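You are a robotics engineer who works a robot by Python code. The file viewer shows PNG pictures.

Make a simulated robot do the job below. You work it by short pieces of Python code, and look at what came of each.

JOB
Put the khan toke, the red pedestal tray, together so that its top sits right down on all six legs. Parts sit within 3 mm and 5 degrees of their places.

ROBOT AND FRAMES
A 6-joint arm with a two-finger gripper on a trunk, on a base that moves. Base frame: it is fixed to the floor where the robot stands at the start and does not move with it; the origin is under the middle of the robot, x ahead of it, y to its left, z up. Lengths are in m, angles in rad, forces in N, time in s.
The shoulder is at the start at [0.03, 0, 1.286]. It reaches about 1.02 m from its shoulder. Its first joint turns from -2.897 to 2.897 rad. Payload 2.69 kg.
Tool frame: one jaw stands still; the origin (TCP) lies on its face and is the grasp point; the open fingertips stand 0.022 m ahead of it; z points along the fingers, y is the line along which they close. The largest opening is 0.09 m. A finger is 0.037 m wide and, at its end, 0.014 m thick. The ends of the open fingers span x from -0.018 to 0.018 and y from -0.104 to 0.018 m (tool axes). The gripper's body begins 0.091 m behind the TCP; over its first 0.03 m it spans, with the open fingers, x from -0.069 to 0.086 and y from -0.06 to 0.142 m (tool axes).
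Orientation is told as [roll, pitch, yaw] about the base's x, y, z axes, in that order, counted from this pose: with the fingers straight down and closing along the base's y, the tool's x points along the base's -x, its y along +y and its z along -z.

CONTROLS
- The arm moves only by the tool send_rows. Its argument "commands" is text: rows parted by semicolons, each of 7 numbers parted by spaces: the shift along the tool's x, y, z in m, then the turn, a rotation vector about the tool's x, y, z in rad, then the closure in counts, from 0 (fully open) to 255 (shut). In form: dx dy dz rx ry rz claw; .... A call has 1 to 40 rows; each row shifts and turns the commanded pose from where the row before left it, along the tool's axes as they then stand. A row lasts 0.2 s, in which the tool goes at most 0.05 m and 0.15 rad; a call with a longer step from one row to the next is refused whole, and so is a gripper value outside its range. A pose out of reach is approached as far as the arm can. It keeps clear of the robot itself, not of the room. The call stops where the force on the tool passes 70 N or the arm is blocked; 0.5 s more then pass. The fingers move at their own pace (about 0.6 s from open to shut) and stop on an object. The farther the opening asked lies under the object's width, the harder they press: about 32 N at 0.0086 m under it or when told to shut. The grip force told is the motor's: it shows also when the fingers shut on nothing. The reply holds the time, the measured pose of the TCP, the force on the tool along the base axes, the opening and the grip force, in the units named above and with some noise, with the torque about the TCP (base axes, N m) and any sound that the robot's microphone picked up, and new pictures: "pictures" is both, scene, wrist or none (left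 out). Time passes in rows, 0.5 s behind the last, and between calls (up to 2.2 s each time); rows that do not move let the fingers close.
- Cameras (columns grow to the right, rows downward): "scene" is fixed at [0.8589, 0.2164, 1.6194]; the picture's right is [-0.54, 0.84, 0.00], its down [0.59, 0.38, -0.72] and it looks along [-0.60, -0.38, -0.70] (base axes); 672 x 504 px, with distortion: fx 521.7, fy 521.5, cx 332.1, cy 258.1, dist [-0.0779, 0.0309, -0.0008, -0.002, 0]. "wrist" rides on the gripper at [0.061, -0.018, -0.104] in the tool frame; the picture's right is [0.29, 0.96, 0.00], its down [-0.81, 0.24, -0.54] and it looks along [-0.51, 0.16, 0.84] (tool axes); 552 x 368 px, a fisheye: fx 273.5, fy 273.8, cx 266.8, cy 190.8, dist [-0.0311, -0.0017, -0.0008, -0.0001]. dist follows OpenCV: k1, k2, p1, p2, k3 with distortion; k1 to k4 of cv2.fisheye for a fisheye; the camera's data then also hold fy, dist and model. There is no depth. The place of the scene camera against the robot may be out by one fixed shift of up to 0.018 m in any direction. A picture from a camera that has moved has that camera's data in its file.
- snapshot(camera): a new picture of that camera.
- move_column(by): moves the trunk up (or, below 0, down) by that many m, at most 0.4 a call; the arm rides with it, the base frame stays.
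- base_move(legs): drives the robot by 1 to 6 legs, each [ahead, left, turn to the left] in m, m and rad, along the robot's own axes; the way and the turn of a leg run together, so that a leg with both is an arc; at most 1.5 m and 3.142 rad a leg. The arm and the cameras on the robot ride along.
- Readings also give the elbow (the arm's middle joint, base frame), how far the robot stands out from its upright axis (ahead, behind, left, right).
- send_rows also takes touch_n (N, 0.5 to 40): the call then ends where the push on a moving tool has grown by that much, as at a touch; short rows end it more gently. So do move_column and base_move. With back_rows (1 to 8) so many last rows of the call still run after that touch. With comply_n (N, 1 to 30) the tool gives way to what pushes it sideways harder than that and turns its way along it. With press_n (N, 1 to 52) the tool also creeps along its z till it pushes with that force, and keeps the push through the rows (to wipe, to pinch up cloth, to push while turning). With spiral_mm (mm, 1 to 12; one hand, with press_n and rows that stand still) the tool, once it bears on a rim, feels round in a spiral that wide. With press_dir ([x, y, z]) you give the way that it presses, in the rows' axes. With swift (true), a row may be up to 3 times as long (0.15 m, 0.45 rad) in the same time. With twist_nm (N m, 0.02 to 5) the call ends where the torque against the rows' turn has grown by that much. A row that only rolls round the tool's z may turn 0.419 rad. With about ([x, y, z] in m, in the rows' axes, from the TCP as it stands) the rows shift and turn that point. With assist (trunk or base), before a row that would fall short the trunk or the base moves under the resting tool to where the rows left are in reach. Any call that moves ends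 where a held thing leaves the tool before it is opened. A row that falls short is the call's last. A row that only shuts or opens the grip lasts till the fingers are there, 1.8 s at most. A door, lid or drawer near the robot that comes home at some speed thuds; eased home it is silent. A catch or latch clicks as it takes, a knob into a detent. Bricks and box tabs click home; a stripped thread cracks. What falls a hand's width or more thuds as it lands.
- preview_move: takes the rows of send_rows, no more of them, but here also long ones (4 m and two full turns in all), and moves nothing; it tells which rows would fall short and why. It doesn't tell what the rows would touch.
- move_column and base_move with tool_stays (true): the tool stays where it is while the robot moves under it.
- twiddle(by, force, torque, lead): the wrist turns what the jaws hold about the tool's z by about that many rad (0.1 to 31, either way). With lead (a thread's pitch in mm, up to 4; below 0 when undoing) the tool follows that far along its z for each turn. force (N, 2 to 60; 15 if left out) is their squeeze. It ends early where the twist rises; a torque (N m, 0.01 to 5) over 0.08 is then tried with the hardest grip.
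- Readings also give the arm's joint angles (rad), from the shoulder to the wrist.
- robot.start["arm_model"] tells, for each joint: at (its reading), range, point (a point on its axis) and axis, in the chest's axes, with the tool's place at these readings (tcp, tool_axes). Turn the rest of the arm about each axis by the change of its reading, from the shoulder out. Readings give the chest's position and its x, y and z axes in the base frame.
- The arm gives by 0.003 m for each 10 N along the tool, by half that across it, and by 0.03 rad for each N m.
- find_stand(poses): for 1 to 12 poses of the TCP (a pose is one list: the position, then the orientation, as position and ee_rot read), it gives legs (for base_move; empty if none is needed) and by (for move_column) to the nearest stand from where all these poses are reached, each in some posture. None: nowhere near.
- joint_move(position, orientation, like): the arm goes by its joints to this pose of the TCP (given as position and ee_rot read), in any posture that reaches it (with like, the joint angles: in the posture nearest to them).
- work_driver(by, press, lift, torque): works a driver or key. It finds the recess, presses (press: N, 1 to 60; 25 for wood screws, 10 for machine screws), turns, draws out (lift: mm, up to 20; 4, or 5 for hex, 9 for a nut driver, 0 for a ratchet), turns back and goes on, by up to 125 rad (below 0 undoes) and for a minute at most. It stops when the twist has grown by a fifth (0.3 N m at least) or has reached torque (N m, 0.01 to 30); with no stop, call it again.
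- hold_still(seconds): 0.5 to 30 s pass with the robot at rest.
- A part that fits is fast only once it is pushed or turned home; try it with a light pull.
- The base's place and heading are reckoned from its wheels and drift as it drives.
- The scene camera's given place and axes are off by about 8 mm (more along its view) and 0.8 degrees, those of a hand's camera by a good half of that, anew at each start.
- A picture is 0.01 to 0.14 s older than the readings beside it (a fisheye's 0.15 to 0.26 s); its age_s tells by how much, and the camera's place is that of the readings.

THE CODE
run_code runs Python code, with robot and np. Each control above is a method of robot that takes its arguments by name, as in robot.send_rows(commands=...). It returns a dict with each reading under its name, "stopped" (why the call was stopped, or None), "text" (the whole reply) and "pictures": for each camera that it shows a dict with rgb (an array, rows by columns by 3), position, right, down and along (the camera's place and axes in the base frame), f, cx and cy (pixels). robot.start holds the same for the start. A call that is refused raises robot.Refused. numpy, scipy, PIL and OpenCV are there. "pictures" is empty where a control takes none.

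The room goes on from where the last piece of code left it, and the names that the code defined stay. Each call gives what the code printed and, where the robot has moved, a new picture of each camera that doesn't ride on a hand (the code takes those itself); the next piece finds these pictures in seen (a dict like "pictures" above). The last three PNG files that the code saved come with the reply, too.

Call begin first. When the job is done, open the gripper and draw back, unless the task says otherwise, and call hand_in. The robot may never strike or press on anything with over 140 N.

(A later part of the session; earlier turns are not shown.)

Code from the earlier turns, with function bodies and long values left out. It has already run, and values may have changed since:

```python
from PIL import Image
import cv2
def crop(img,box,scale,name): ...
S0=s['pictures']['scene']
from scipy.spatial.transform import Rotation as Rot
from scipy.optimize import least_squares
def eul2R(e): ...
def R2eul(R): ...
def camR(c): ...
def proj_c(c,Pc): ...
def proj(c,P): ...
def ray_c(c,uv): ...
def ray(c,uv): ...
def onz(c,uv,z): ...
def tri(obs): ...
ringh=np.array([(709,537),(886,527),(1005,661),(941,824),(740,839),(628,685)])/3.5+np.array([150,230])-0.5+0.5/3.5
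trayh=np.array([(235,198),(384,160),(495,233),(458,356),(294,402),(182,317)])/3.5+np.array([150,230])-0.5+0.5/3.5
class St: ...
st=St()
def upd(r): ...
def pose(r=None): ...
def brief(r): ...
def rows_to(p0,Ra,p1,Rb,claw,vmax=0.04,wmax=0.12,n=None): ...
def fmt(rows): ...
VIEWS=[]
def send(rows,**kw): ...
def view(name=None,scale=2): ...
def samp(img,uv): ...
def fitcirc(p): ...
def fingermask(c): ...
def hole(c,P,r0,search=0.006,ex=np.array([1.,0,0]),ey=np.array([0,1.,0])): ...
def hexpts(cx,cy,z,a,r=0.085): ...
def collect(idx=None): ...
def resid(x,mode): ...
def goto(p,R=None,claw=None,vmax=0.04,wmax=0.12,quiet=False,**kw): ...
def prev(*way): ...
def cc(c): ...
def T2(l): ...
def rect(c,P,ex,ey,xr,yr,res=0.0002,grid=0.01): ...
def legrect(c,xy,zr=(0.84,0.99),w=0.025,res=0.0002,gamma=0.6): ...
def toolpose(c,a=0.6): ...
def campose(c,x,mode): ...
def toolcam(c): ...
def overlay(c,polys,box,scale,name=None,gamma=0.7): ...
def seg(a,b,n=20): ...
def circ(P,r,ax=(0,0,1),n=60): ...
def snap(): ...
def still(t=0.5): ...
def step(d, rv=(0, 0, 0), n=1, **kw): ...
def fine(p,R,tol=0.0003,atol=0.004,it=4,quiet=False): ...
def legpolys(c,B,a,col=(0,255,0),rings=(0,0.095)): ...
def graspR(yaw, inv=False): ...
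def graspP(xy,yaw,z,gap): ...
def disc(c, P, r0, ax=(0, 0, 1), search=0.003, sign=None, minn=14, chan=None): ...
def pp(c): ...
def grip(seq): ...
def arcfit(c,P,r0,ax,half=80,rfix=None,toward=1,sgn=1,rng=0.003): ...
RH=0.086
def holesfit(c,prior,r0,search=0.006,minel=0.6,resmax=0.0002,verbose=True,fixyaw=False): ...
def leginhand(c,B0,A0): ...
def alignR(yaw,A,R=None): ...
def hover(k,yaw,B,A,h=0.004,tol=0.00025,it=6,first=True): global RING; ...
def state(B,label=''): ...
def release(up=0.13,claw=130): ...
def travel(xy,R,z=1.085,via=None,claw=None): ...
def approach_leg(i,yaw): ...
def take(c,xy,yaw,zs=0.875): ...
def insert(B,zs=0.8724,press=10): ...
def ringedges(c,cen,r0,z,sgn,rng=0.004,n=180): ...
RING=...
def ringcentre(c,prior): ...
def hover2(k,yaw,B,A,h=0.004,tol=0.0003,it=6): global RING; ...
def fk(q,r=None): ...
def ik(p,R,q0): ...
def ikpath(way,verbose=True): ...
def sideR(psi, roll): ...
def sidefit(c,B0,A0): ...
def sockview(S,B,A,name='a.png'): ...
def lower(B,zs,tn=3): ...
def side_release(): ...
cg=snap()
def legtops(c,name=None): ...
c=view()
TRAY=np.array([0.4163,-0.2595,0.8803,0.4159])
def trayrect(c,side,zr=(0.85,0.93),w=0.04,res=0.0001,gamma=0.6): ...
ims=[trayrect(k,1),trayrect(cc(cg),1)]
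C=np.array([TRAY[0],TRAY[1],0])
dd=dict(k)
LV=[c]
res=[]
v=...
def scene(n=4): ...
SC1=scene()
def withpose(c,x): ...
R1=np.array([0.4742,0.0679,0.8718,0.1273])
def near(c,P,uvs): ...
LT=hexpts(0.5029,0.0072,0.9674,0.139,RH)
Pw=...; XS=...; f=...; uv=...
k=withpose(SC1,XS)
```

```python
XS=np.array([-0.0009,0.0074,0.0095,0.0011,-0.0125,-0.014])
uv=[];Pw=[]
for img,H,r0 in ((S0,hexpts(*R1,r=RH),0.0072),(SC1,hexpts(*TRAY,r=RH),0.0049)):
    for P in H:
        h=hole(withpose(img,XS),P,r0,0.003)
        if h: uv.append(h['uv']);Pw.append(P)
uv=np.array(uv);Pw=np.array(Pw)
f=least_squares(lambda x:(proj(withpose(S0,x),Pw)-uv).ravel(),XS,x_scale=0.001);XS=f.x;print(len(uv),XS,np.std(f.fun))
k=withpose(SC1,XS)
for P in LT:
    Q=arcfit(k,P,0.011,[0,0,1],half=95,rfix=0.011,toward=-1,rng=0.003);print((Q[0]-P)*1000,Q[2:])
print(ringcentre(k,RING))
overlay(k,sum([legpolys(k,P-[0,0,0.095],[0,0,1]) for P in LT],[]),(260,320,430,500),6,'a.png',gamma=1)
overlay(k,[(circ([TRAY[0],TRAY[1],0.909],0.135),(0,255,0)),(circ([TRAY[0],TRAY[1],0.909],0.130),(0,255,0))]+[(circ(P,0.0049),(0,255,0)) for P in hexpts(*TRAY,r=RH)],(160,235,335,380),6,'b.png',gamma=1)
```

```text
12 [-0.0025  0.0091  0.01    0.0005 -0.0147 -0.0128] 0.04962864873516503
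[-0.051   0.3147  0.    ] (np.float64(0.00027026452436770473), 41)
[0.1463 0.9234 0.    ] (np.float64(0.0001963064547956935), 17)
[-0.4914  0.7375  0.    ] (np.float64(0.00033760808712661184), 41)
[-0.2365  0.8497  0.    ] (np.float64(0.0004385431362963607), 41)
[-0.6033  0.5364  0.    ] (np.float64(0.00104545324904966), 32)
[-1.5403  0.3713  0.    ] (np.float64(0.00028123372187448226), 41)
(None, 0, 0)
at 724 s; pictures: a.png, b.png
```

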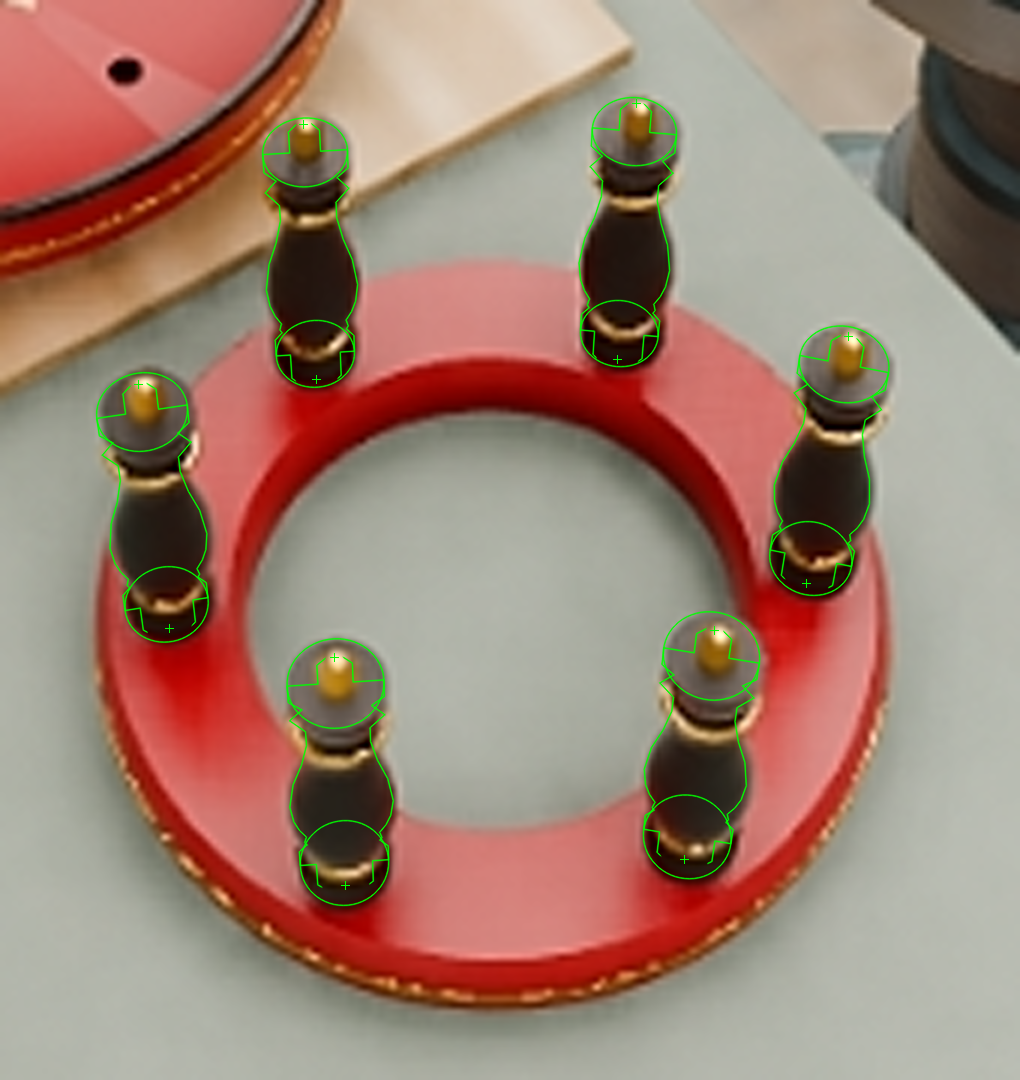

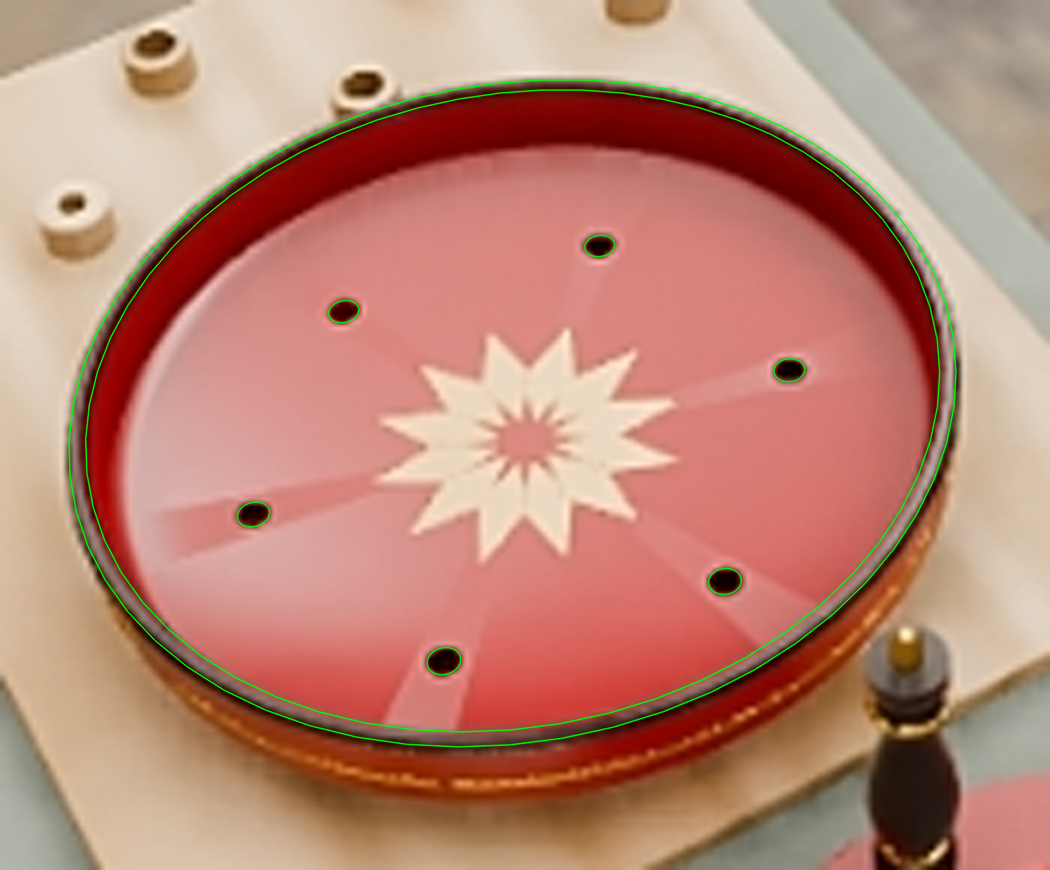

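```python
PINS=np.array([0.5026,0.0078,0.9674,0.139])
al=TRAY[3]+4.5*np.pi/3;u=np.array([np.cos(al),np.sin(al),0]);yawT=al-np.pi/2-2*np.pi;print(al,yawT)
RT=eul2R([0,0,yawT]);print(RT[:,1],u)
Pt=np.array([TRAY[0],TRAY[1],0.9025])+u*(0.135+0.005)
dyaw=PINS[3]-TRAY[3]
Pe=np.array([PINS[0],PINS[1],1.01])+Rot.from_rotvec([0,0,dyaw]).apply(u)*0.135
ikpath([([Pt[0],Pt[1],1.0],RT),(Pt,RT),(Pt+[0,0,0.15],RT),(Pe+[0,0,0.04],eul2R([0,0,yawT+dyaw])),(Pe,eul2R([0,0,yawT+dyaw]))])
goto([Pt[0],Pt[1],1.0],RT,claw=130)
still();c=snap();print(holesfit(cc(c),TRAY,0.0049)[0])
goto([Pt[0],Pt[1],0.95],RT,vmax=0.02)
o=goto(Pt,RT,vmax=0.006,touch_n=3)
still();c=snap();print(toolpose(c)[0],Pt);tr,_=holesfit(cc(c),TRAY,0.0049,fixyaw=True,minel=0.5)
overlay(cc(c),[(circ([TRAY[0],TRAY[1],0.909],0.135,n=200),(0,255,0)),(circ([TRAY[0],TRAY[1],0.909],0.130,n=200),(0,255,0))]+[(circ(P,0.0049),(0,255,0)) for P in hexpts(*TRAY,r=RH)],(0,0,552,368),2,'a.png',gamma=0.8)
overlay(cc(c),[],(170,0,340,300),4,'b.png',gamma=0.7)
```

```text
5.128288980384689 -2.7256926535897934
[ 0.404  -0.9148  0.    ] [ 0.404  -0.9148  0.    ]
[0.72 0.67 0.   1.63 0.   0.84 2.  ] err 0.0000 maxstep 0.06  wrist [ 0.4728 -0.3875  1.238 ] elbow [ 0.2444 -0.1863  1.4595]
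[0.72 0.83 0.   1.65 0.   0.66 2.  ] err 0.0000 maxstep 0.02  wrist [ 0.4728 -0.3875  1.1405] elbow [ 0.2765 -0.2145  1.4111]
[0.72 0.6  0.   1.6  0.   0.94 2.  ] err 0.0000 maxstep 0.03  wrist [ 0.4728 -0.3875  1.2905] elbow [ 0.2282 -0.1721  1.4789]
[0.25 0.44 0.   1.89 0.   0.81 2.75] err 0.0000 maxstep 0.07  wrist [ 0.5212 -0.1259  1.288 ] elbow [ 0.2323 -0.051   1.5174]
[0.25 0.5  0.   1.92 0.   0.72 2.75] err 0.0000 maxstep 0.01  wrist [ 0.5212 -0.1259  1.248 ] elbow [ 0.2536 -0.0565  1.5034]
t 726.7 pos [0.4726, -0.3896, 1.0035] rot [0.007, 0.0, -2.73] F [0.0, -0.2, 0.1] M [-0.03, -0.01, -0.01] open 0.0441 0.0 stop None
holes [1, 2, 5] [ 0.4171 -0.2592  0.8803  0.4167] res mm [ 0.02 -0.    0.07 -0.07 -0.1   0.08]
[ 0.4171 -0.2592  0.8803  0.4167]
t 728.4 pos [0.4752, -0.3865, 0.949] rot [-0.003, -0.004, -2.731] F [0.3, 0.5, 0.0] M [-0.01, 0.04, -0.01] open 0.0441 0.1 stop None
t 730.7 pos [0.4699, -0.3897, 0.9033] rot [0.002, 0.006, -2.72] F [0.4, -1.0, -0.1] M [0.01, 0.02, 0.0] open 0.0441 0.2 stop None
[ 0.4707 -0.3901  0.9034] [ 0.4729 -0.3876  0.9025]
holes [5] [ 0.4174 -0.2602  0.8803  0.4159] res mm [0. 0.]
at 731 s; pictures: scene, a.png, b.png
```

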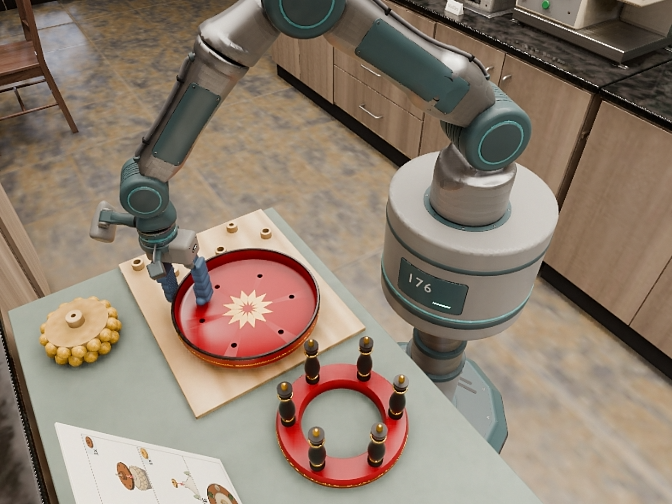

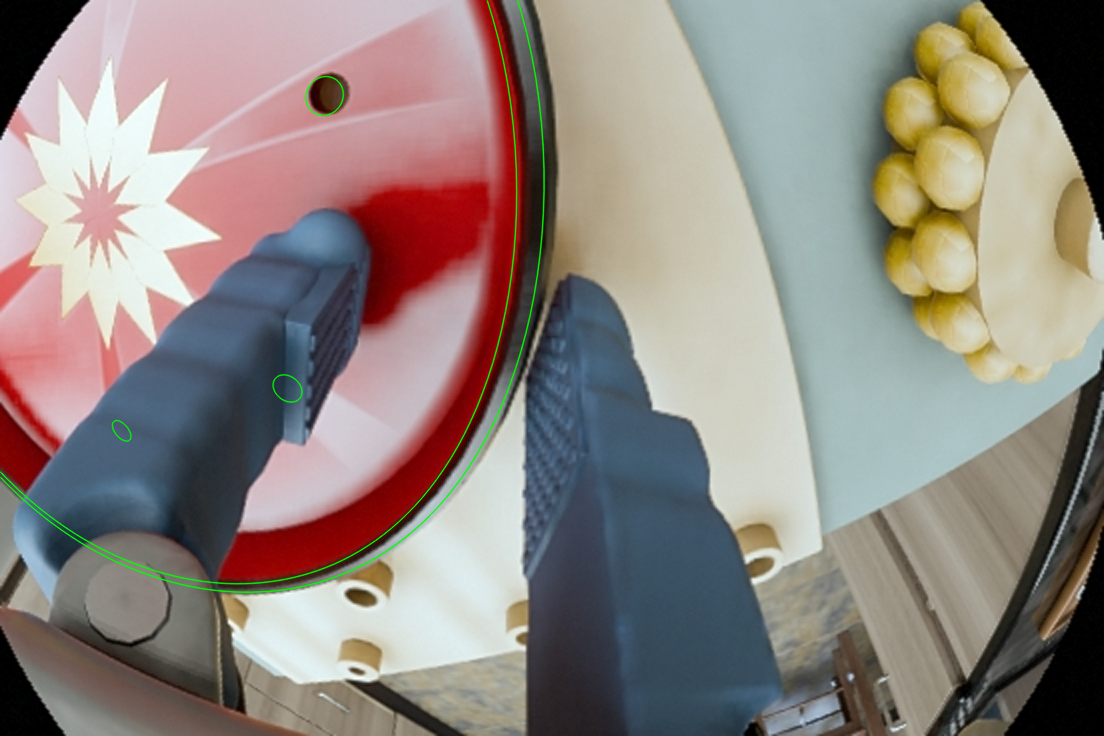

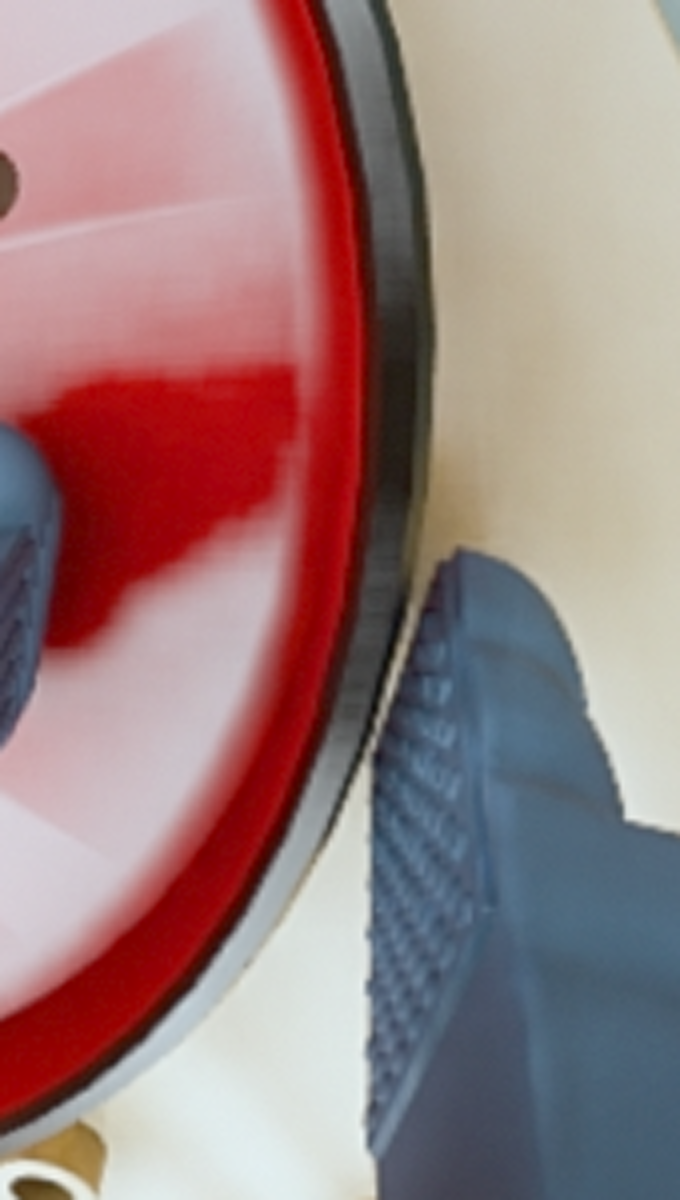

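```python
t_=np.array([-u[1],u[0],0])
o=step(0.0037*t_-0.0043*u+[0,0,-0.0007],n=4,touch_n=3);h=still();c=snap();p,R=toolpose(c)
tr,_=holesfit(cc(c),TRAY,0.0049,fixyaw=True,minel=0.5);dv=p-tr[:3];print('radial',dv@u,'tang',dv@t_,'z',p[2],h['mean force'])
o=grip([160,190,210,225,235,240,245,250,255,255,255,255]);brief(o)
h=still(1.0);print('gripped',h['mean force'],h['moment'],h['opening'],h['finger_force']);cg=snap()
def trayfit(sc,C0,R0_,verbose=True,search=0.004):
    k=withpose(sc,XS);loc=hexpts(0,0,0,0,RH);C=np.array(C0,float);Rr=np.array(R0_)
    for it in range(2):
        uv=[];ks=[]
        for j,P in enumerate(C+loc@Rr.T):
            h=hole(k,P,0.0049,search if it==0 else 0.001,ex=Rr[:,0],ey=Rr[:,1])
            if h and h['res']<0.0003: uv.append(h['uv']);ks.append(j)
        uv=np.array(uv)
        if len(ks)<4: print('only',ks);return None,None
        f=least_squares(lambda x:(proj(k,C+x[:3]+loc[ks]@(Rot.from_rotvec(x[3:]).as_matrix()@Rr).T)-uv).ravel(),np.zeros(6),x_scale=0.001)
        C=C+f.x[:3];Rr=Rot.from_rotvec(f.x[3:]).as_matrix()@Rr
    if verbose: print('tray',C*1000,'normal',Rr[:2,2]*1000,'yaw',round(np.arctan2(Rr[1,0],Rr[0,0]),4),ks,'rms',round(np.std(f.fun),3))
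    return C,Rr
RZ=lambda a:Rot.from_rotvec([0,0,a]).as_matrix()
TC,TR=trayfit(SC1,TRAY[:3],RZ(TRAY[3]))
TC,TR=trayfit(scene(),TC,TR)
for i in range(3):
    o=step([0,0,0.003],n=3);h=still(0.8);print('lift',h['position'],h['ee_rot'],h['mean force'],h['moment'],h['opening'],h['finger_force'])
    TC,TR=trayfit(scene(2),TC+[0,0,0.002],TR)
c=snap()
Image.fromarray(np.hstack([overlay(cg,[],(60,0,340,300),2),overlay(c,[],(60,0,340,300),2)])).save('a.png')
```

```text
holes [5] [ 0.4171 -0.2601  0.8803  0.4159] res mm [0. 0.]
radial 0.1359178319655959 tang 0.0003720718969788539 z 0.9033355344960704 [-0.13, -0.34, -0.38]
t 735.8 pos [0.4721, -0.3829, 0.903] rot [0.0, 0.004, -2.722] F [-0.1, 0.9, 0.8] M [-0.15, 0.04, -0.05] open 0.0064 30.5 stop None
gripped [0.08, 0.66, 0.02] [-0.06, -0.14, 0.03] 0.0064 29.9
tray [ 416.6298 -259.1071  880.8395] normal [-1.1161  1.1404] yaw 0.4166 [0, 1, 2, 3, 4, 5] rms 0.026
tray [ 416.9583 -260.2289  881.2319] normal [0.2401 3.1246] yaw 0.419 [0, 1, 2, 3, 4, 5] rms 0.028
lift [0.4726, -0.3839, 0.9052] [0.008, 0.002, -2.72] [-0.09, -0.28, -3.51] [-0.36, -0.2, -0.02] 0.0064 30.3
tray [ 417.2545 -261.5201  882.3092] normal [-7.384  15.0065] yaw 0.4218 [0, 1, 2, 3, 4, 5] rms 0.039
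lift [0.4724, -0.3834, 0.9097] [0.017, 0.0, -2.722] [0.17, 0.14, -3.89] [-0.45, -0.2, 0.02] 0.0064 29.7
tray [ 417.5325 -260.9791  883.4487] normal [-10.1959  24.9377] yaw 0.4216 [0, 1, 2, 3, 4, 5] rms 0.042
lift [0.471, -0.382, 0.9097] [0.017, 0.0, -2.722] [0.19, -0.05, -3.56] [-0.49, -0.24, 0.03] 0.0066 30.6
tray [ 417.2607 -260.6806  884.8158] normal [-13.0565  32.9613] yaw 0.4224 [0, 1, 2, 3, 4, 5] rms 0.044
at 742 s; pictures: scene, a.png
```

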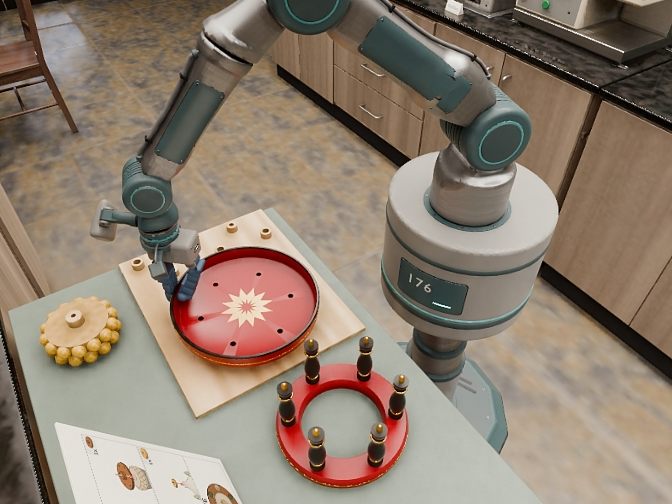

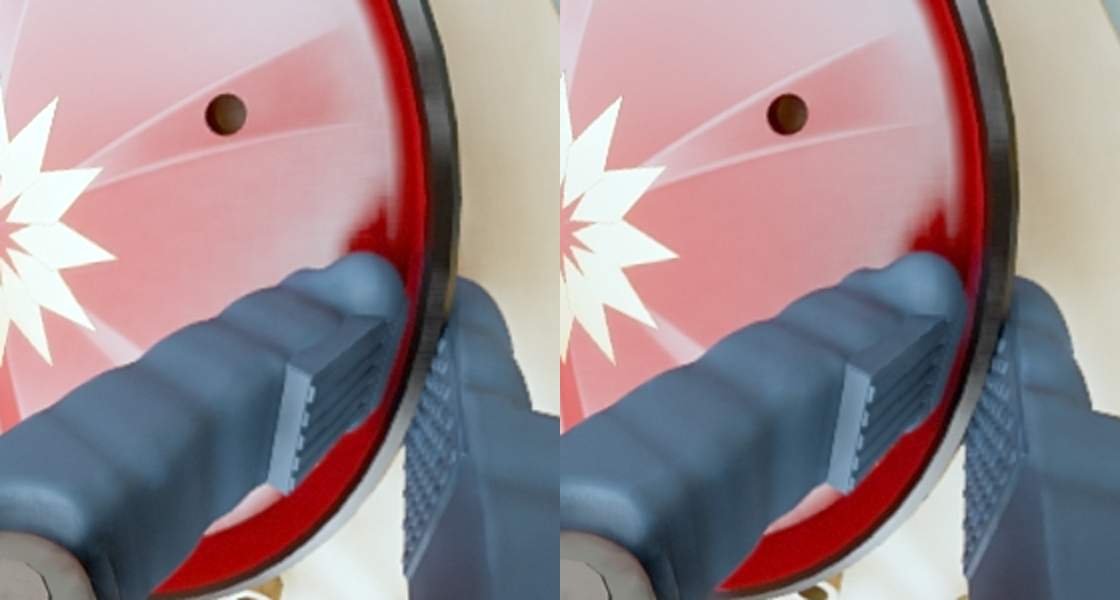

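```python
def rel(TC,TR,c=None):
    c=c or snap();p,R=toolpose(c);Cl=R.T@(TC-p);Rl=R.T@TR
    print('   in hand',Cl*1000,'n',Rl[:,2]*1000);return Cl,Rl
for i in range(2):
    o=step([0,0,0.004],n=4);h=still(0.8);print('lift',h['position'],h['ee_rot'],h['mean force'],h['moment'],h['opening'],h['finger_force'])
    TC,TR=trayfit(scene(2),TC+[0,0,0.003],TR);rel(TC,TR)
for i in range(2):
    h=still(4);print('hold',h['position'],h['ee_rot'],h['mean force'],h['moment'],h['opening'],h['finger_force'])
    TC,TR=trayfit(scene(2),TC,TR);Cl,Rl=rel(TC,TR)
```

```text
lift [0.4723, -0.3836, 0.9173] [-0.002, 0.001, -2.721] [0.2, 0.11, -3.91] [-0.49, -0.22, -0.03] 0.0067 30.8
tray [ 416.6635 -261.4868  892.4127] normal [-6.3208 17.4411] yaw 0.4232 [0, 1, 2, 3, 4, 5] rms 0.039
   in hand [  -1.337  -134.8781   23.4169] n [   3.9071  -19.7309 -999.7977]
lift [0.4716, -0.3838, 0.9199] [-0.002, 0.001, -2.721] [-0.05, 0.11, -3.84] [-0.47, -0.22, -0.03] 0.0067 30.2
tray [ 417.1652 -260.3438  897.2481] normal [-4.0533 12.9348] yaw 0.4229 [0, 1, 2, 5] rms 0.023
   in hand [   0.8802 -135.4909   22.2018] n [   2.9796  -14.0456 -999.8969]
hold [0.4716, -0.3838, 0.9199] [-0.002, 0.001, -2.721] [0.04, 0.03, -3.83] [-0.45, -0.24, 0.02] 0.0065 30.0
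tray [ 416.9826 -260.5154  897.0516] normal [-3.7259 12.1067] yaw 0.4227 [0, 1, 2, 5] rms 0.017
   in hand [   0.6431 -135.4089   22.3979] n [   2.9398  -13.156  -999.9091]
hold [0.4716, -0.3838, 0.9199] [-0.002, 0.001, -2.721] [-0.09, -0.03, -3.97] [-0.43, -0.19, -0.02] 0.0065 30.1
tray [ 416.8922 -260.6859  896.9129] normal [-5.4863 11.3   ] yaw 0.4235 [0, 1, 2, 5] rms 0.009
   in hand [   0.4907 -135.2901   22.5363] n [   1.0034  -13.1398 -999.9132]
at 755 s; pictures: scene
```

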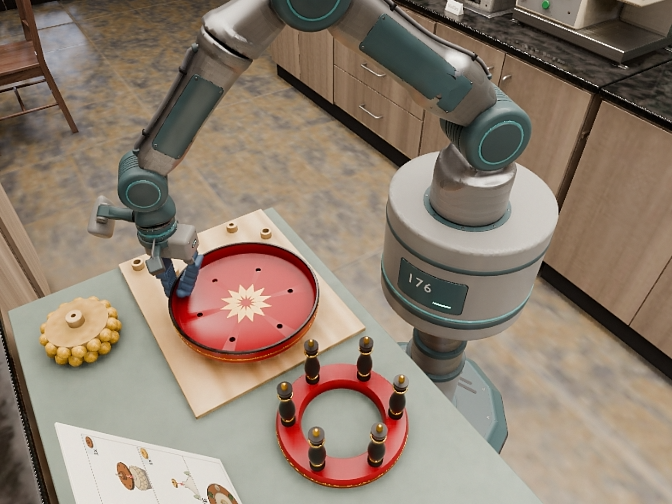

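```python
def smooth(p1,R1,n,**kw):
    p0,Ra=pose();rv=Rot.from_matrix(Ra.T@R1).as_rotvec();s_=0.5-0.5*np.cos(np.pi*np.arange(n+1)/n);rows=[];R=Ra.copy()
    for ds in np.diff(s_):
        rows.append(list(R.T@((np.array(p1)-p0)*ds))+list(rv*ds)+[st.claw]);R=R@Rot.from_rotvec(rv*ds).as_matrix()
    o=send(rows,**kw);brief(o);return o
def traynow(n=2):
    global Cl,Rl
    h=still(0.8);c=snap();p,R=toolpose(c)
    C,Rr=trayfit(scene(n),p+R@Cl,R@Rl,search=0.005)
    print('   F',h['mean force'],'M',h['moment'],h['opening'])
    return C,Rr,c
def toolfor(C,Rr): 
    R=Rr@Rl.T;return np.array(C)-R@Cl,R
Cl=np.array([-0.0005,-0.135,0.023])
TC,TR,c=traynow();Cl,Rl=rel(TC,TR,c)
o=smooth(*toolfor([TC[0],TC[1],1.04],RZ(0.423)),24)
TC,TR,c=traynow();Cl,Rl=rel(TC,TR,c)
assert TC[2]>1.03 and np.abs(TR[:2,2]).max()<0.03
o=smooth(*toolfor([PINS[0],PINS[1],1.04],RZ(PINS[3])),36)
TC,TR,c=traynow(4);Cl,Rl=rel(TC,TR,c)
overlay(cc(c),[],(0,0,552,368),2,'a.png',gamma=0.8)
```

```text
tray [ 416.8246 -260.767   896.8687] normal [-4.4084 11.9157] yaw 0.4237 [0, 1, 2, 5] rms 0.003
   F [0.06, 0.08, -4.1] M [-0.51, -0.25, -0.02] 0.0065
   in hand [   0.3957 -135.2438   22.5803] n [   2.2389  -13.2608 -999.9096]
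t 760.6 pos [0.4711, -0.382, 1.0617] rot [-0.011, 0.002, -2.718] F [-1.5, -0.2, -4.3] M [-0.47, -0.23, -0.01] open 0.0065 30.6 stop None
only [3, 4]
   F [-0.13, 0.3, -4.03] M [-0.44, -0.22, -0.01] 0.0065
Traceback (most recent call last):
  File "code69", line 18, in <module>
    TC,TR,c=traynow();Cl,Rl=rel(TC,TR,c)
                            ~~~^^^^^^^^^
  File "code68", line 3, in rel
    c=c or snap();p,R=toolpose(c);Cl=R.T@(TC-p);Rl=R.T@TR
                                          ~~^~
TypeError: unsupported operand type(s) for -: 'NoneType' and 'float'
at 761 s; pictures: scene
```

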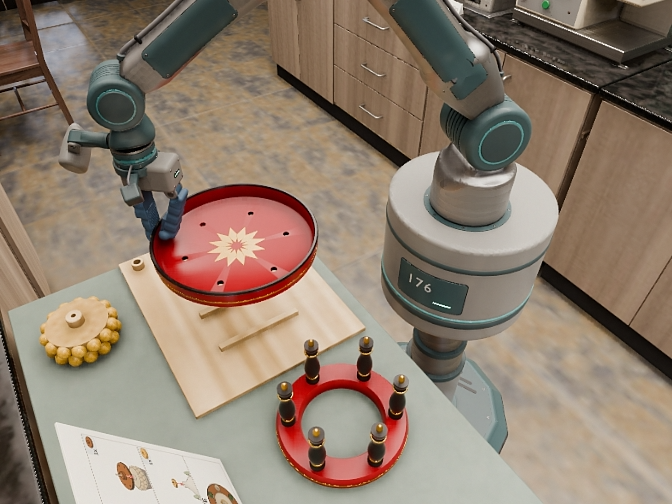

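```python
sc=scene(4);c=snap();p,R=toolpose(c);TC,TR=p+R@Cl,R@Rl;k=withpose(sc,XS)
overlay(k,[((P)[None],(0,255,0)) for P in TC+hexpts(0,0,0,0,RH)@TR.T],(140,175,330,360),6,'a.png',gamma=1)
overlay(cc(c),[],(0,0,552,368),2,'b.png',gamma=0.8)
print(onz(withpose(sc,XS),[(220,347),(297,312),(200,315)],0.871))
```

```text
[[ 0.5078 -0.247   0.871 ]
 [ 0.3662 -0.1809  0.871 ]
 [ 0.4737 -0.3285  0.871 ]]
at 761 s; pictures: a.png, b.png
```

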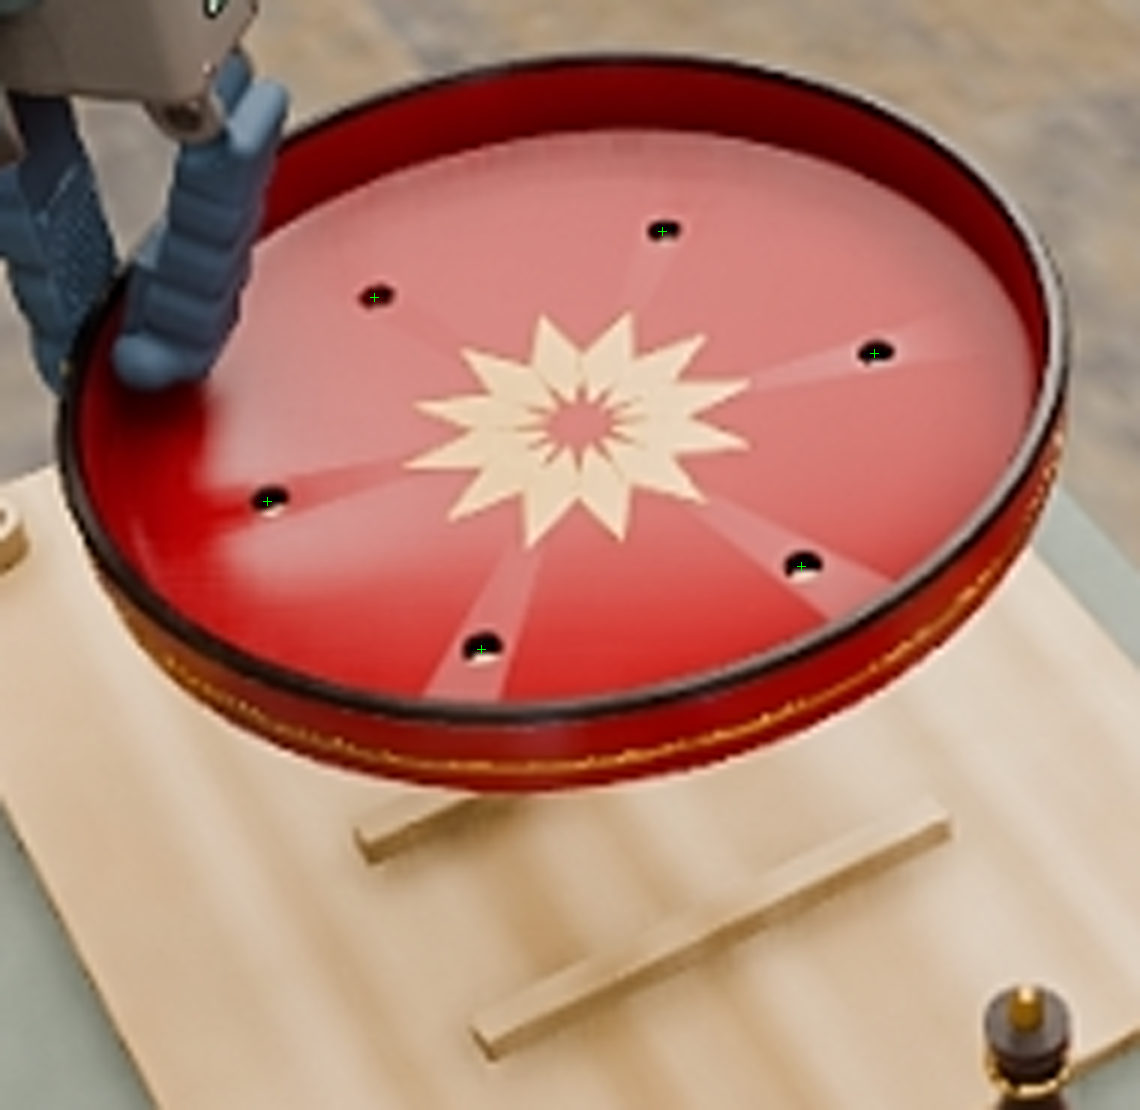

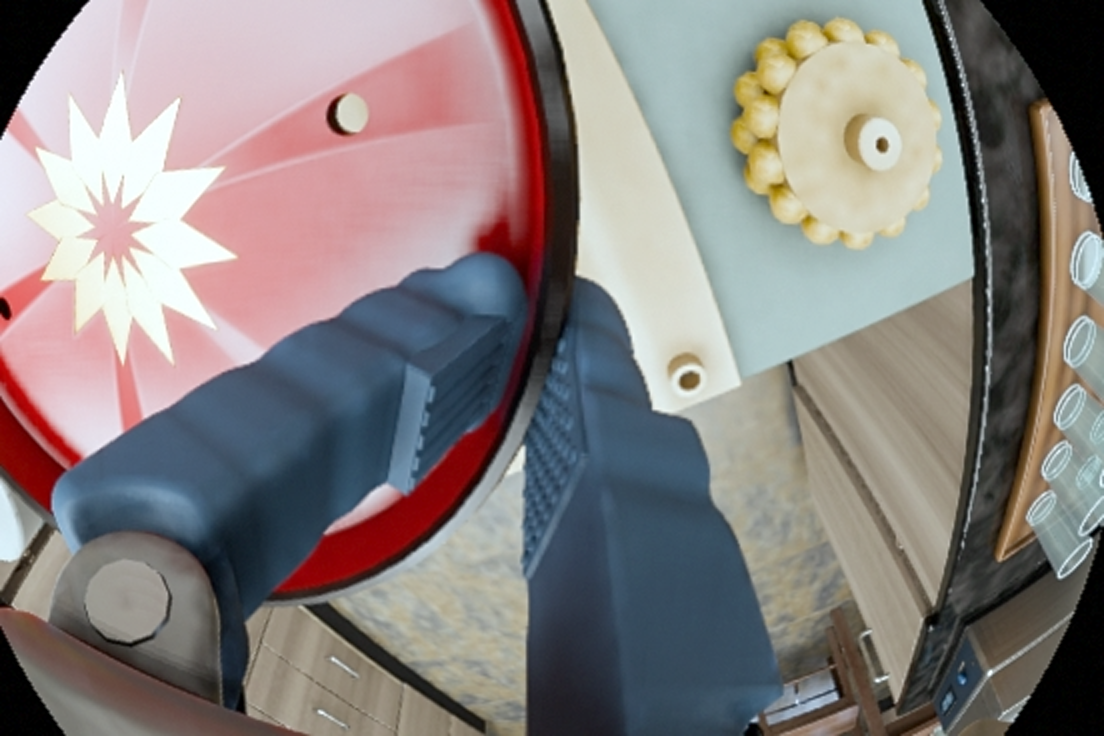

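```python
def trayfit2(sc,C0,R0_,rh=None,verbose=True,half=85):
    k=withpose(sc,XS);img=sc['rgb'][...,0].astype(float);loc=hexpts(0,0,0,0,RH);C=np.array(C0,float);Rr=np.array(R0_)
    r0=rh or 0.0049
    for it in range(4):
        U=[];J=[]
        for j,P in enumerate(C+loc@Rr.T):
            n=Rr[:,2];a=P-k['position'];a-=n*(a@n);a/=np.linalg.norm(a);b=np.cross(n,a)
            for t in np.radians(np.linspace(-half,half,19)):
                e=np.cos(t)*a+np.sin(t)*b;rs=np.linspace(0.001,0.0095,50);q=proj(k,P+rs[:,None]*e);v=samp(img,q)
                lo=v[:30].min();hi=v[-8:].mean()
                if hi-lo<70: continue
                th=(lo+hi)/2;m=np.where((v[:-1]<th)&(v[1:]>=th))[0]
                if len(m)==0: continue
                m=m[-1];U.append(q[m]+(th-v[m])/(v[m+1]-v[m])*(q[m+1]-q[m]));J.append(j)
        U=np.array(U);J=np.array(J);V=ray(k,U)
        def fr(x):
            Rn=Rot.from_rotvec(x[3:6]).as_matrix()@Rr;Cn=C+x[:3];n=Rn[:,2]
            X=k['position']+V*(((Cn-k['position'])@n)/(V@n))[:,None]
            return np.linalg.norm(X-(Cn+loc[J]@Rn.T),axis=1)-(rh or r0+x[6])
        f=least_squares(fr,np.zeros(7),x_scale=0.001,loss='soft_l1',f_scale=0.00015)
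        C=C+f.x[:3];Rr=Rot.from_rotvec(f.x[3:6]).as_matrix()@Rr
        if not rh: r0+=f.x[6]
    if verbose: print('tray',C*1000,'normal',Rr[:2,2]*1000,'yaw',round(np.arctan2(Rr[1,0],Rr[0,0]),4),np.bincount(J,minlength=6),'rms',round(np.std(f.fun)*1000,3),'r',r0)
    return C,Rr
trayfit2(SC1,TRAY[:3],RZ(TRAY[3]));trayfit2(SC1,TRAY[:3],RZ(TRAY[3]),0.0049)
TC,TR=trayfit2(sc,TC,TR);TC,TR=trayfit2(sc,TC,TR,0.0049);Cl,Rl=rel(TC,TR,c)
def traynow(n=3):
    h=still(0.8);c=snap();p,R=toolpose(c);st.sc=scene(n)
    C,Rr=trayfit2(st.sc,p+R@Cl,R@Rl,0.0049)
    print('   F',h['mean force'],'M',h['moment'],h['opening'])
    return C,Rr,c
assert TC[2]>1.03 and np.abs(TR[:2,2]).max()<0.03
o=smooth(*toolfor([PINS[0],PINS[1],1.03],RZ(PINS[3])),36)
TC,TR,c=traynow(4);Cl,Rl=rel(TC,TR,c)
overlay(cc(c),[],(0,0,552,368),2,'a.png',gamma=0.8)
```

```text
tray [ 416.5359 -259.2599  880.6238] normal [-1.9664  1.1482] yaw 0.4161 [19 19 19 19 19 19] rms 0.156 r 0.00477284669654468
tray [ 416.5619 -259.2418  880.4698] normal [-1.8767  1.1573] yaw 0.4162 [19 19 19 19 19 19] rms 0.165 r 0.0049
tray [ 415.0234 -260.837  1039.4238] normal [-4.6099  3.3947] yaw 0.4233 [19 19 19 19 19 19] rms 0.132 r 0.004713052786833777
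tray [ 415.0011 -260.8532 1039.1726] normal [-4.3028  3.5273] yaw 0.4232 [19 19 19 19 19 19] rms 0.155 r 0.0049
   in hand [  -0.9375 -135.3045   23.4731] n [  -0.1706  -15.1892 -999.8846]
t 768.9 pos [0.5237, -0.1248, 1.0506] rot [-0.017, 0.0, -3.005] F [-0.5, -1.5, -3.9] M [-0.5, -0.09, -0.01] open 0.0065 30.0 stop None
tray [ 503.2724    7.3855 1029.9021] normal [-0.1128 -6.4356] yaw 0.1418 [19 19 19 19 19 19] rms 0.126 r 0.0049
   F [0.0, 0.01, -3.54] M [-0.54, -0.09, -0.04] 0.0065
   in hand [  -1.4697 -134.9763   22.0949] n [  -0.6961   -9.6119 -999.9536]
at 770 s; pictures: scene, a.png
```

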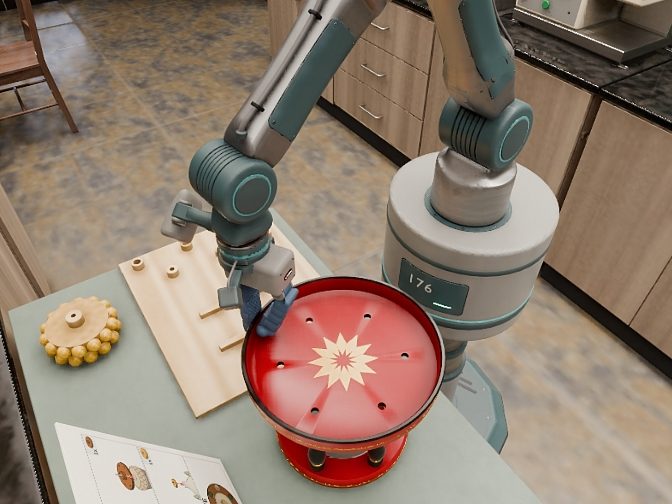

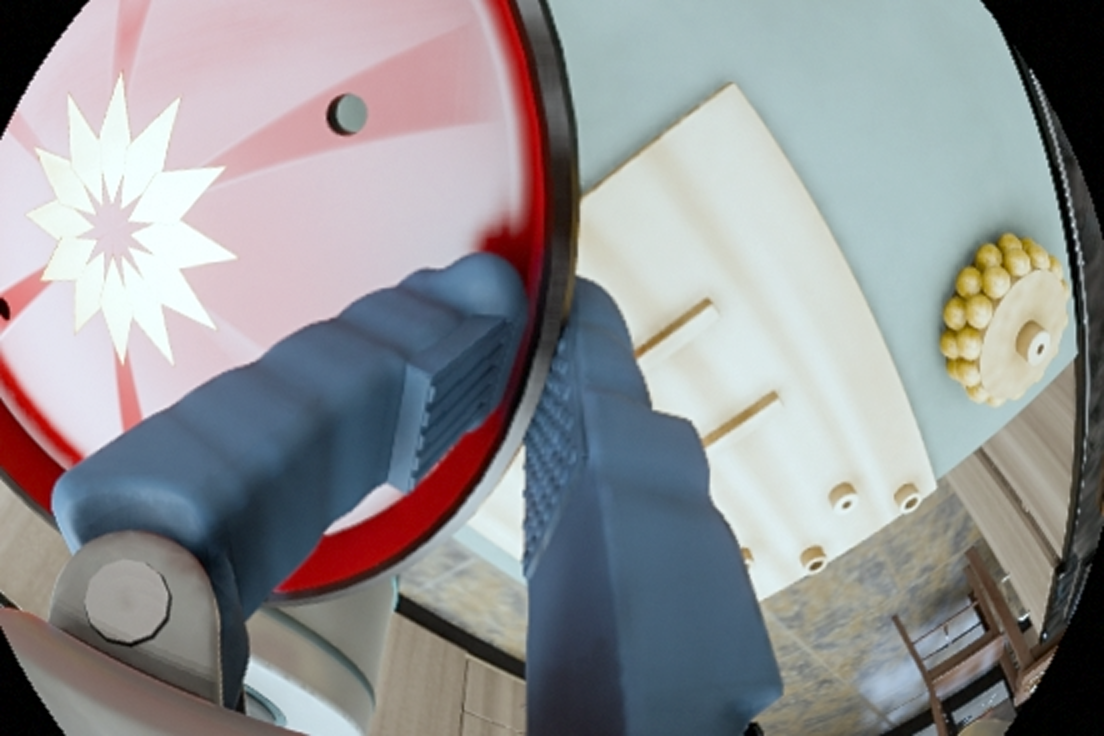

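```python
def shift(a,b,box):
    A_=cv2.cvtColor(a['rgb'][box[1]:box[3],box[0]:box[2]],cv2.COLOR_RGB2GRAY).astype(np.float32)
    B_=cv2.cvtColor(b['rgb'][box[1]:box[3],box[0]:box[2]],cv2.COLOR_RGB2GRAY).astype(np.float32)
    W=np.eye(2,3,dtype=np.float32)
    cc_,W=cv2.findTransformECC(A_,B_,W,cv2.MOTION_TRANSLATION,(3,100,1e-6),None,1);return round(cc_,3),W[:,2]
def ringcheck(sc): print('ring shift px',shift(SC1,sc,(300,458,335,490)),shift(SC1,sc,(360,456,400,490)))
ringcheck(st.sc)
def traymove(TC,TR,Cd,Rd,gain=1.0,n=2,**kw):
    p,R=pose();rv=Rot.from_matrix(Rd@TR.T).as_rotvec()*gain
    d=(np.array(Cd)-TC)*gain+np.cross(rv,p-TC)
    return step(d,rv,n=n,**kw)
o=traymove(TC,TR,[PINS[0],PINS[1],1.005],RZ(PINS[3]),n=8,touch_n=2.5);brief(o)
TC,TR,c=traynow()
o=traymove(TC,TR,[PINS[0],PINS[1],0.9935],RZ(PINS[3]),n=6,touch_n=2.5);brief(o)
TC,TR,c=traynow();ringcheck(st.sc)
def holeerr(TC,TR):
    e=(TC+hexpts(0,0,0,0,RH)@TR.T-hexpts(*PINS,r=RH))*1000;print('   hole-pin xy',np.round(e[:,:2].ravel(),1),'z',np.round(e[:,2],1));return e
holeerr(TC,TR)
Image.fromarray(np.hstack([overlay(cc(c),[],(140,25,210,95),8,gamma=0.8),overlay(st.sc,[],(240,290,450,500),8/3,gamma=1)])).save('a.png')
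```

```text
ring shift px (0.444, array([-0.7628, -0.0977], dtype=float32)) (0.817, array([-0.0375, -0.2289], dtype=float32))
t 772.0 pos [0.5238, -0.1273, 1.0258] rot [-0.007, -0.002, -3.011] F [0.0, 0.3, -3.5] M [-0.52, -0.08, -0.02] open 0.0065 30.8 stop None
tray [ 505.1186    6.8846 1004.3718] normal [-3.0235  4.5129] yaw 0.1335 [19 19 19 19 19 19] rms 0.114 r 0.0049
   F [0.13, -0.15, -3.91] M [-0.56, -0.08, -0.01] 0.0065
t 774.4 pos [0.5218, -0.1254, 1.0154] rot [-0.012, -0.002, -3.002] F [0.2, -0.9, -3.5] M [-0.55, -0.05, -0.03] open 0.0065 30.4 stop None
tray [501.7662   8.7339 994.2854] normal [-0.7437 -1.2339] yaw 0.1414 [19 19 19 19 19 19] rms 0.129 r 0.0049
   F [-0.28, 0.12, -3.91] M [-0.54, -0.07, -0.01] 0.0065
ring shift px (0.387, array([0.4786, 1.0316], dtype=float32)) (0.761, array([-0.1865, -0.0396], dtype=float32))
   hole-pin xy [-0.9  1.1 -1.   1.  -1.   0.8 -0.8  0.7 -0.6  0.9 -0.7  1.1] z [27.  27.  26.9 26.8 26.8 26.8]
at 775 s; pictures: scene, a.png
```

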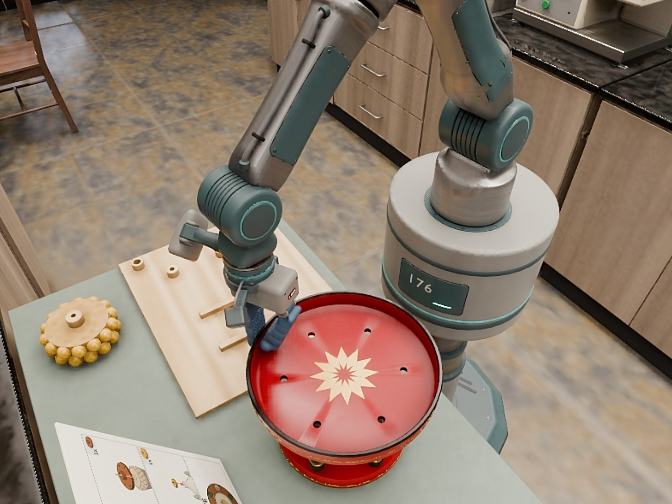

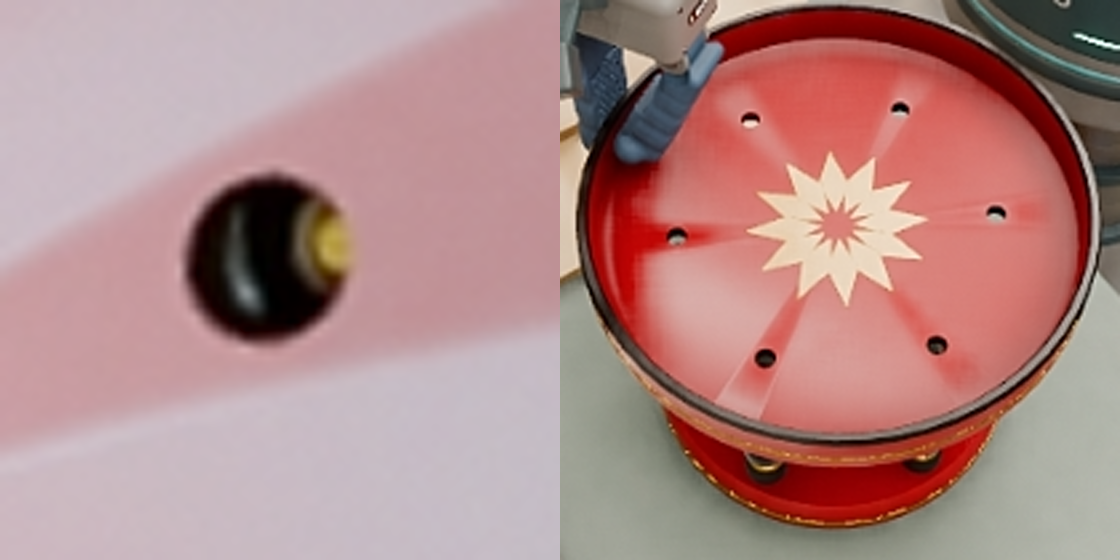

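```python
def pincheck(c,TC,TR,zt=0.979):
    k=cc(c);H=TC+hexpts(0,0,0,0,RH)@TR.T;j=np.argmin(np.linalg.norm(proj(k,H)-[173,57],axis=1))
    Q,s_=disc(k,H[j],0.005,search=0.002)
    im=c['rgb'].astype(float);uv=proj(k,Q)[0];yy,xx=np.mgrid[:368,:552]
    m=(np.hypot(xx-uv[0],yy-uv[1])<10.5)&(im[...,1]-im[...,2]>35)&(im[...,1]>110)
    if m.sum()>3:
        w=im[...,1][m]-100;t=np.array([xx[m]@w,yy[m]@w])/w.sum();T=onz(k,t,zt)[0];print('   wrist: hole',j,'hole-pin mm',(Q-T)[:2]*1000,m.sum())
pincheck(c,TC,TR)
for i in range(5):
    e=(np.array([PINS[0],PINS[1],0.9925])-TC)
    if np.linalg.norm(e[:2])<0.0005: break
    step([0.75*e[0],0.75*e[1],0.5*e[2]]);TC,TR,c=traynow();holeerr(TC,TR);pincheck(c,TC,TR)
Image.fromarray(np.hstack([overlay(cc(c),[],(140,25,210,95),8,gamma=0.8),overlay(st.sc,[],(240,290,450,500),8/3,gamma=1)])).save('a.png')
```

```text
wrist: hole 5 hole-pin mm [ 0.6243 -0.2695] 16
tray [502.3635   8.4161 993.689 ] normal [-0.7046 -1.3682] yaw 0.1411 [19 19 19 19 19 19] rms 0.153 r 0.0049
   F [-0.32, 0.06, -3.96] M [-0.51, -0.06, 0.02] 0.0065
   hole-pin xy [-0.3  0.8 -0.4  0.7 -0.4  0.5 -0.2  0.4 -0.1  0.5 -0.1  0.7] z [26.4 26.4 26.3 26.2 26.2 26.2]
   wrist: hole 5 hole-pin mm [ 1.0094 -0.2071] 29
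tray [502.3714   7.7308 993.488 ] normal [-1.3336 -3.9191] yaw 0.141 [19 19 19 19 19 19] rms 0.137 r 0.0049
   F [0.34, -0.17, -4.32] M [-0.52, -0.11, 0.0] 0.0065
   hole-pin xy [-0.3  0.1 -0.4 -0.  -0.4 -0.2 -0.2 -0.2 -0.1 -0.1 -0.1  0. ] z [26.2 26.4 26.3 25.9 25.7 25.9]
   wrist: hole 5 hole-pin mm [ 0.745  -0.9122] 36
at 778 s; pictures: scene, a.png
```

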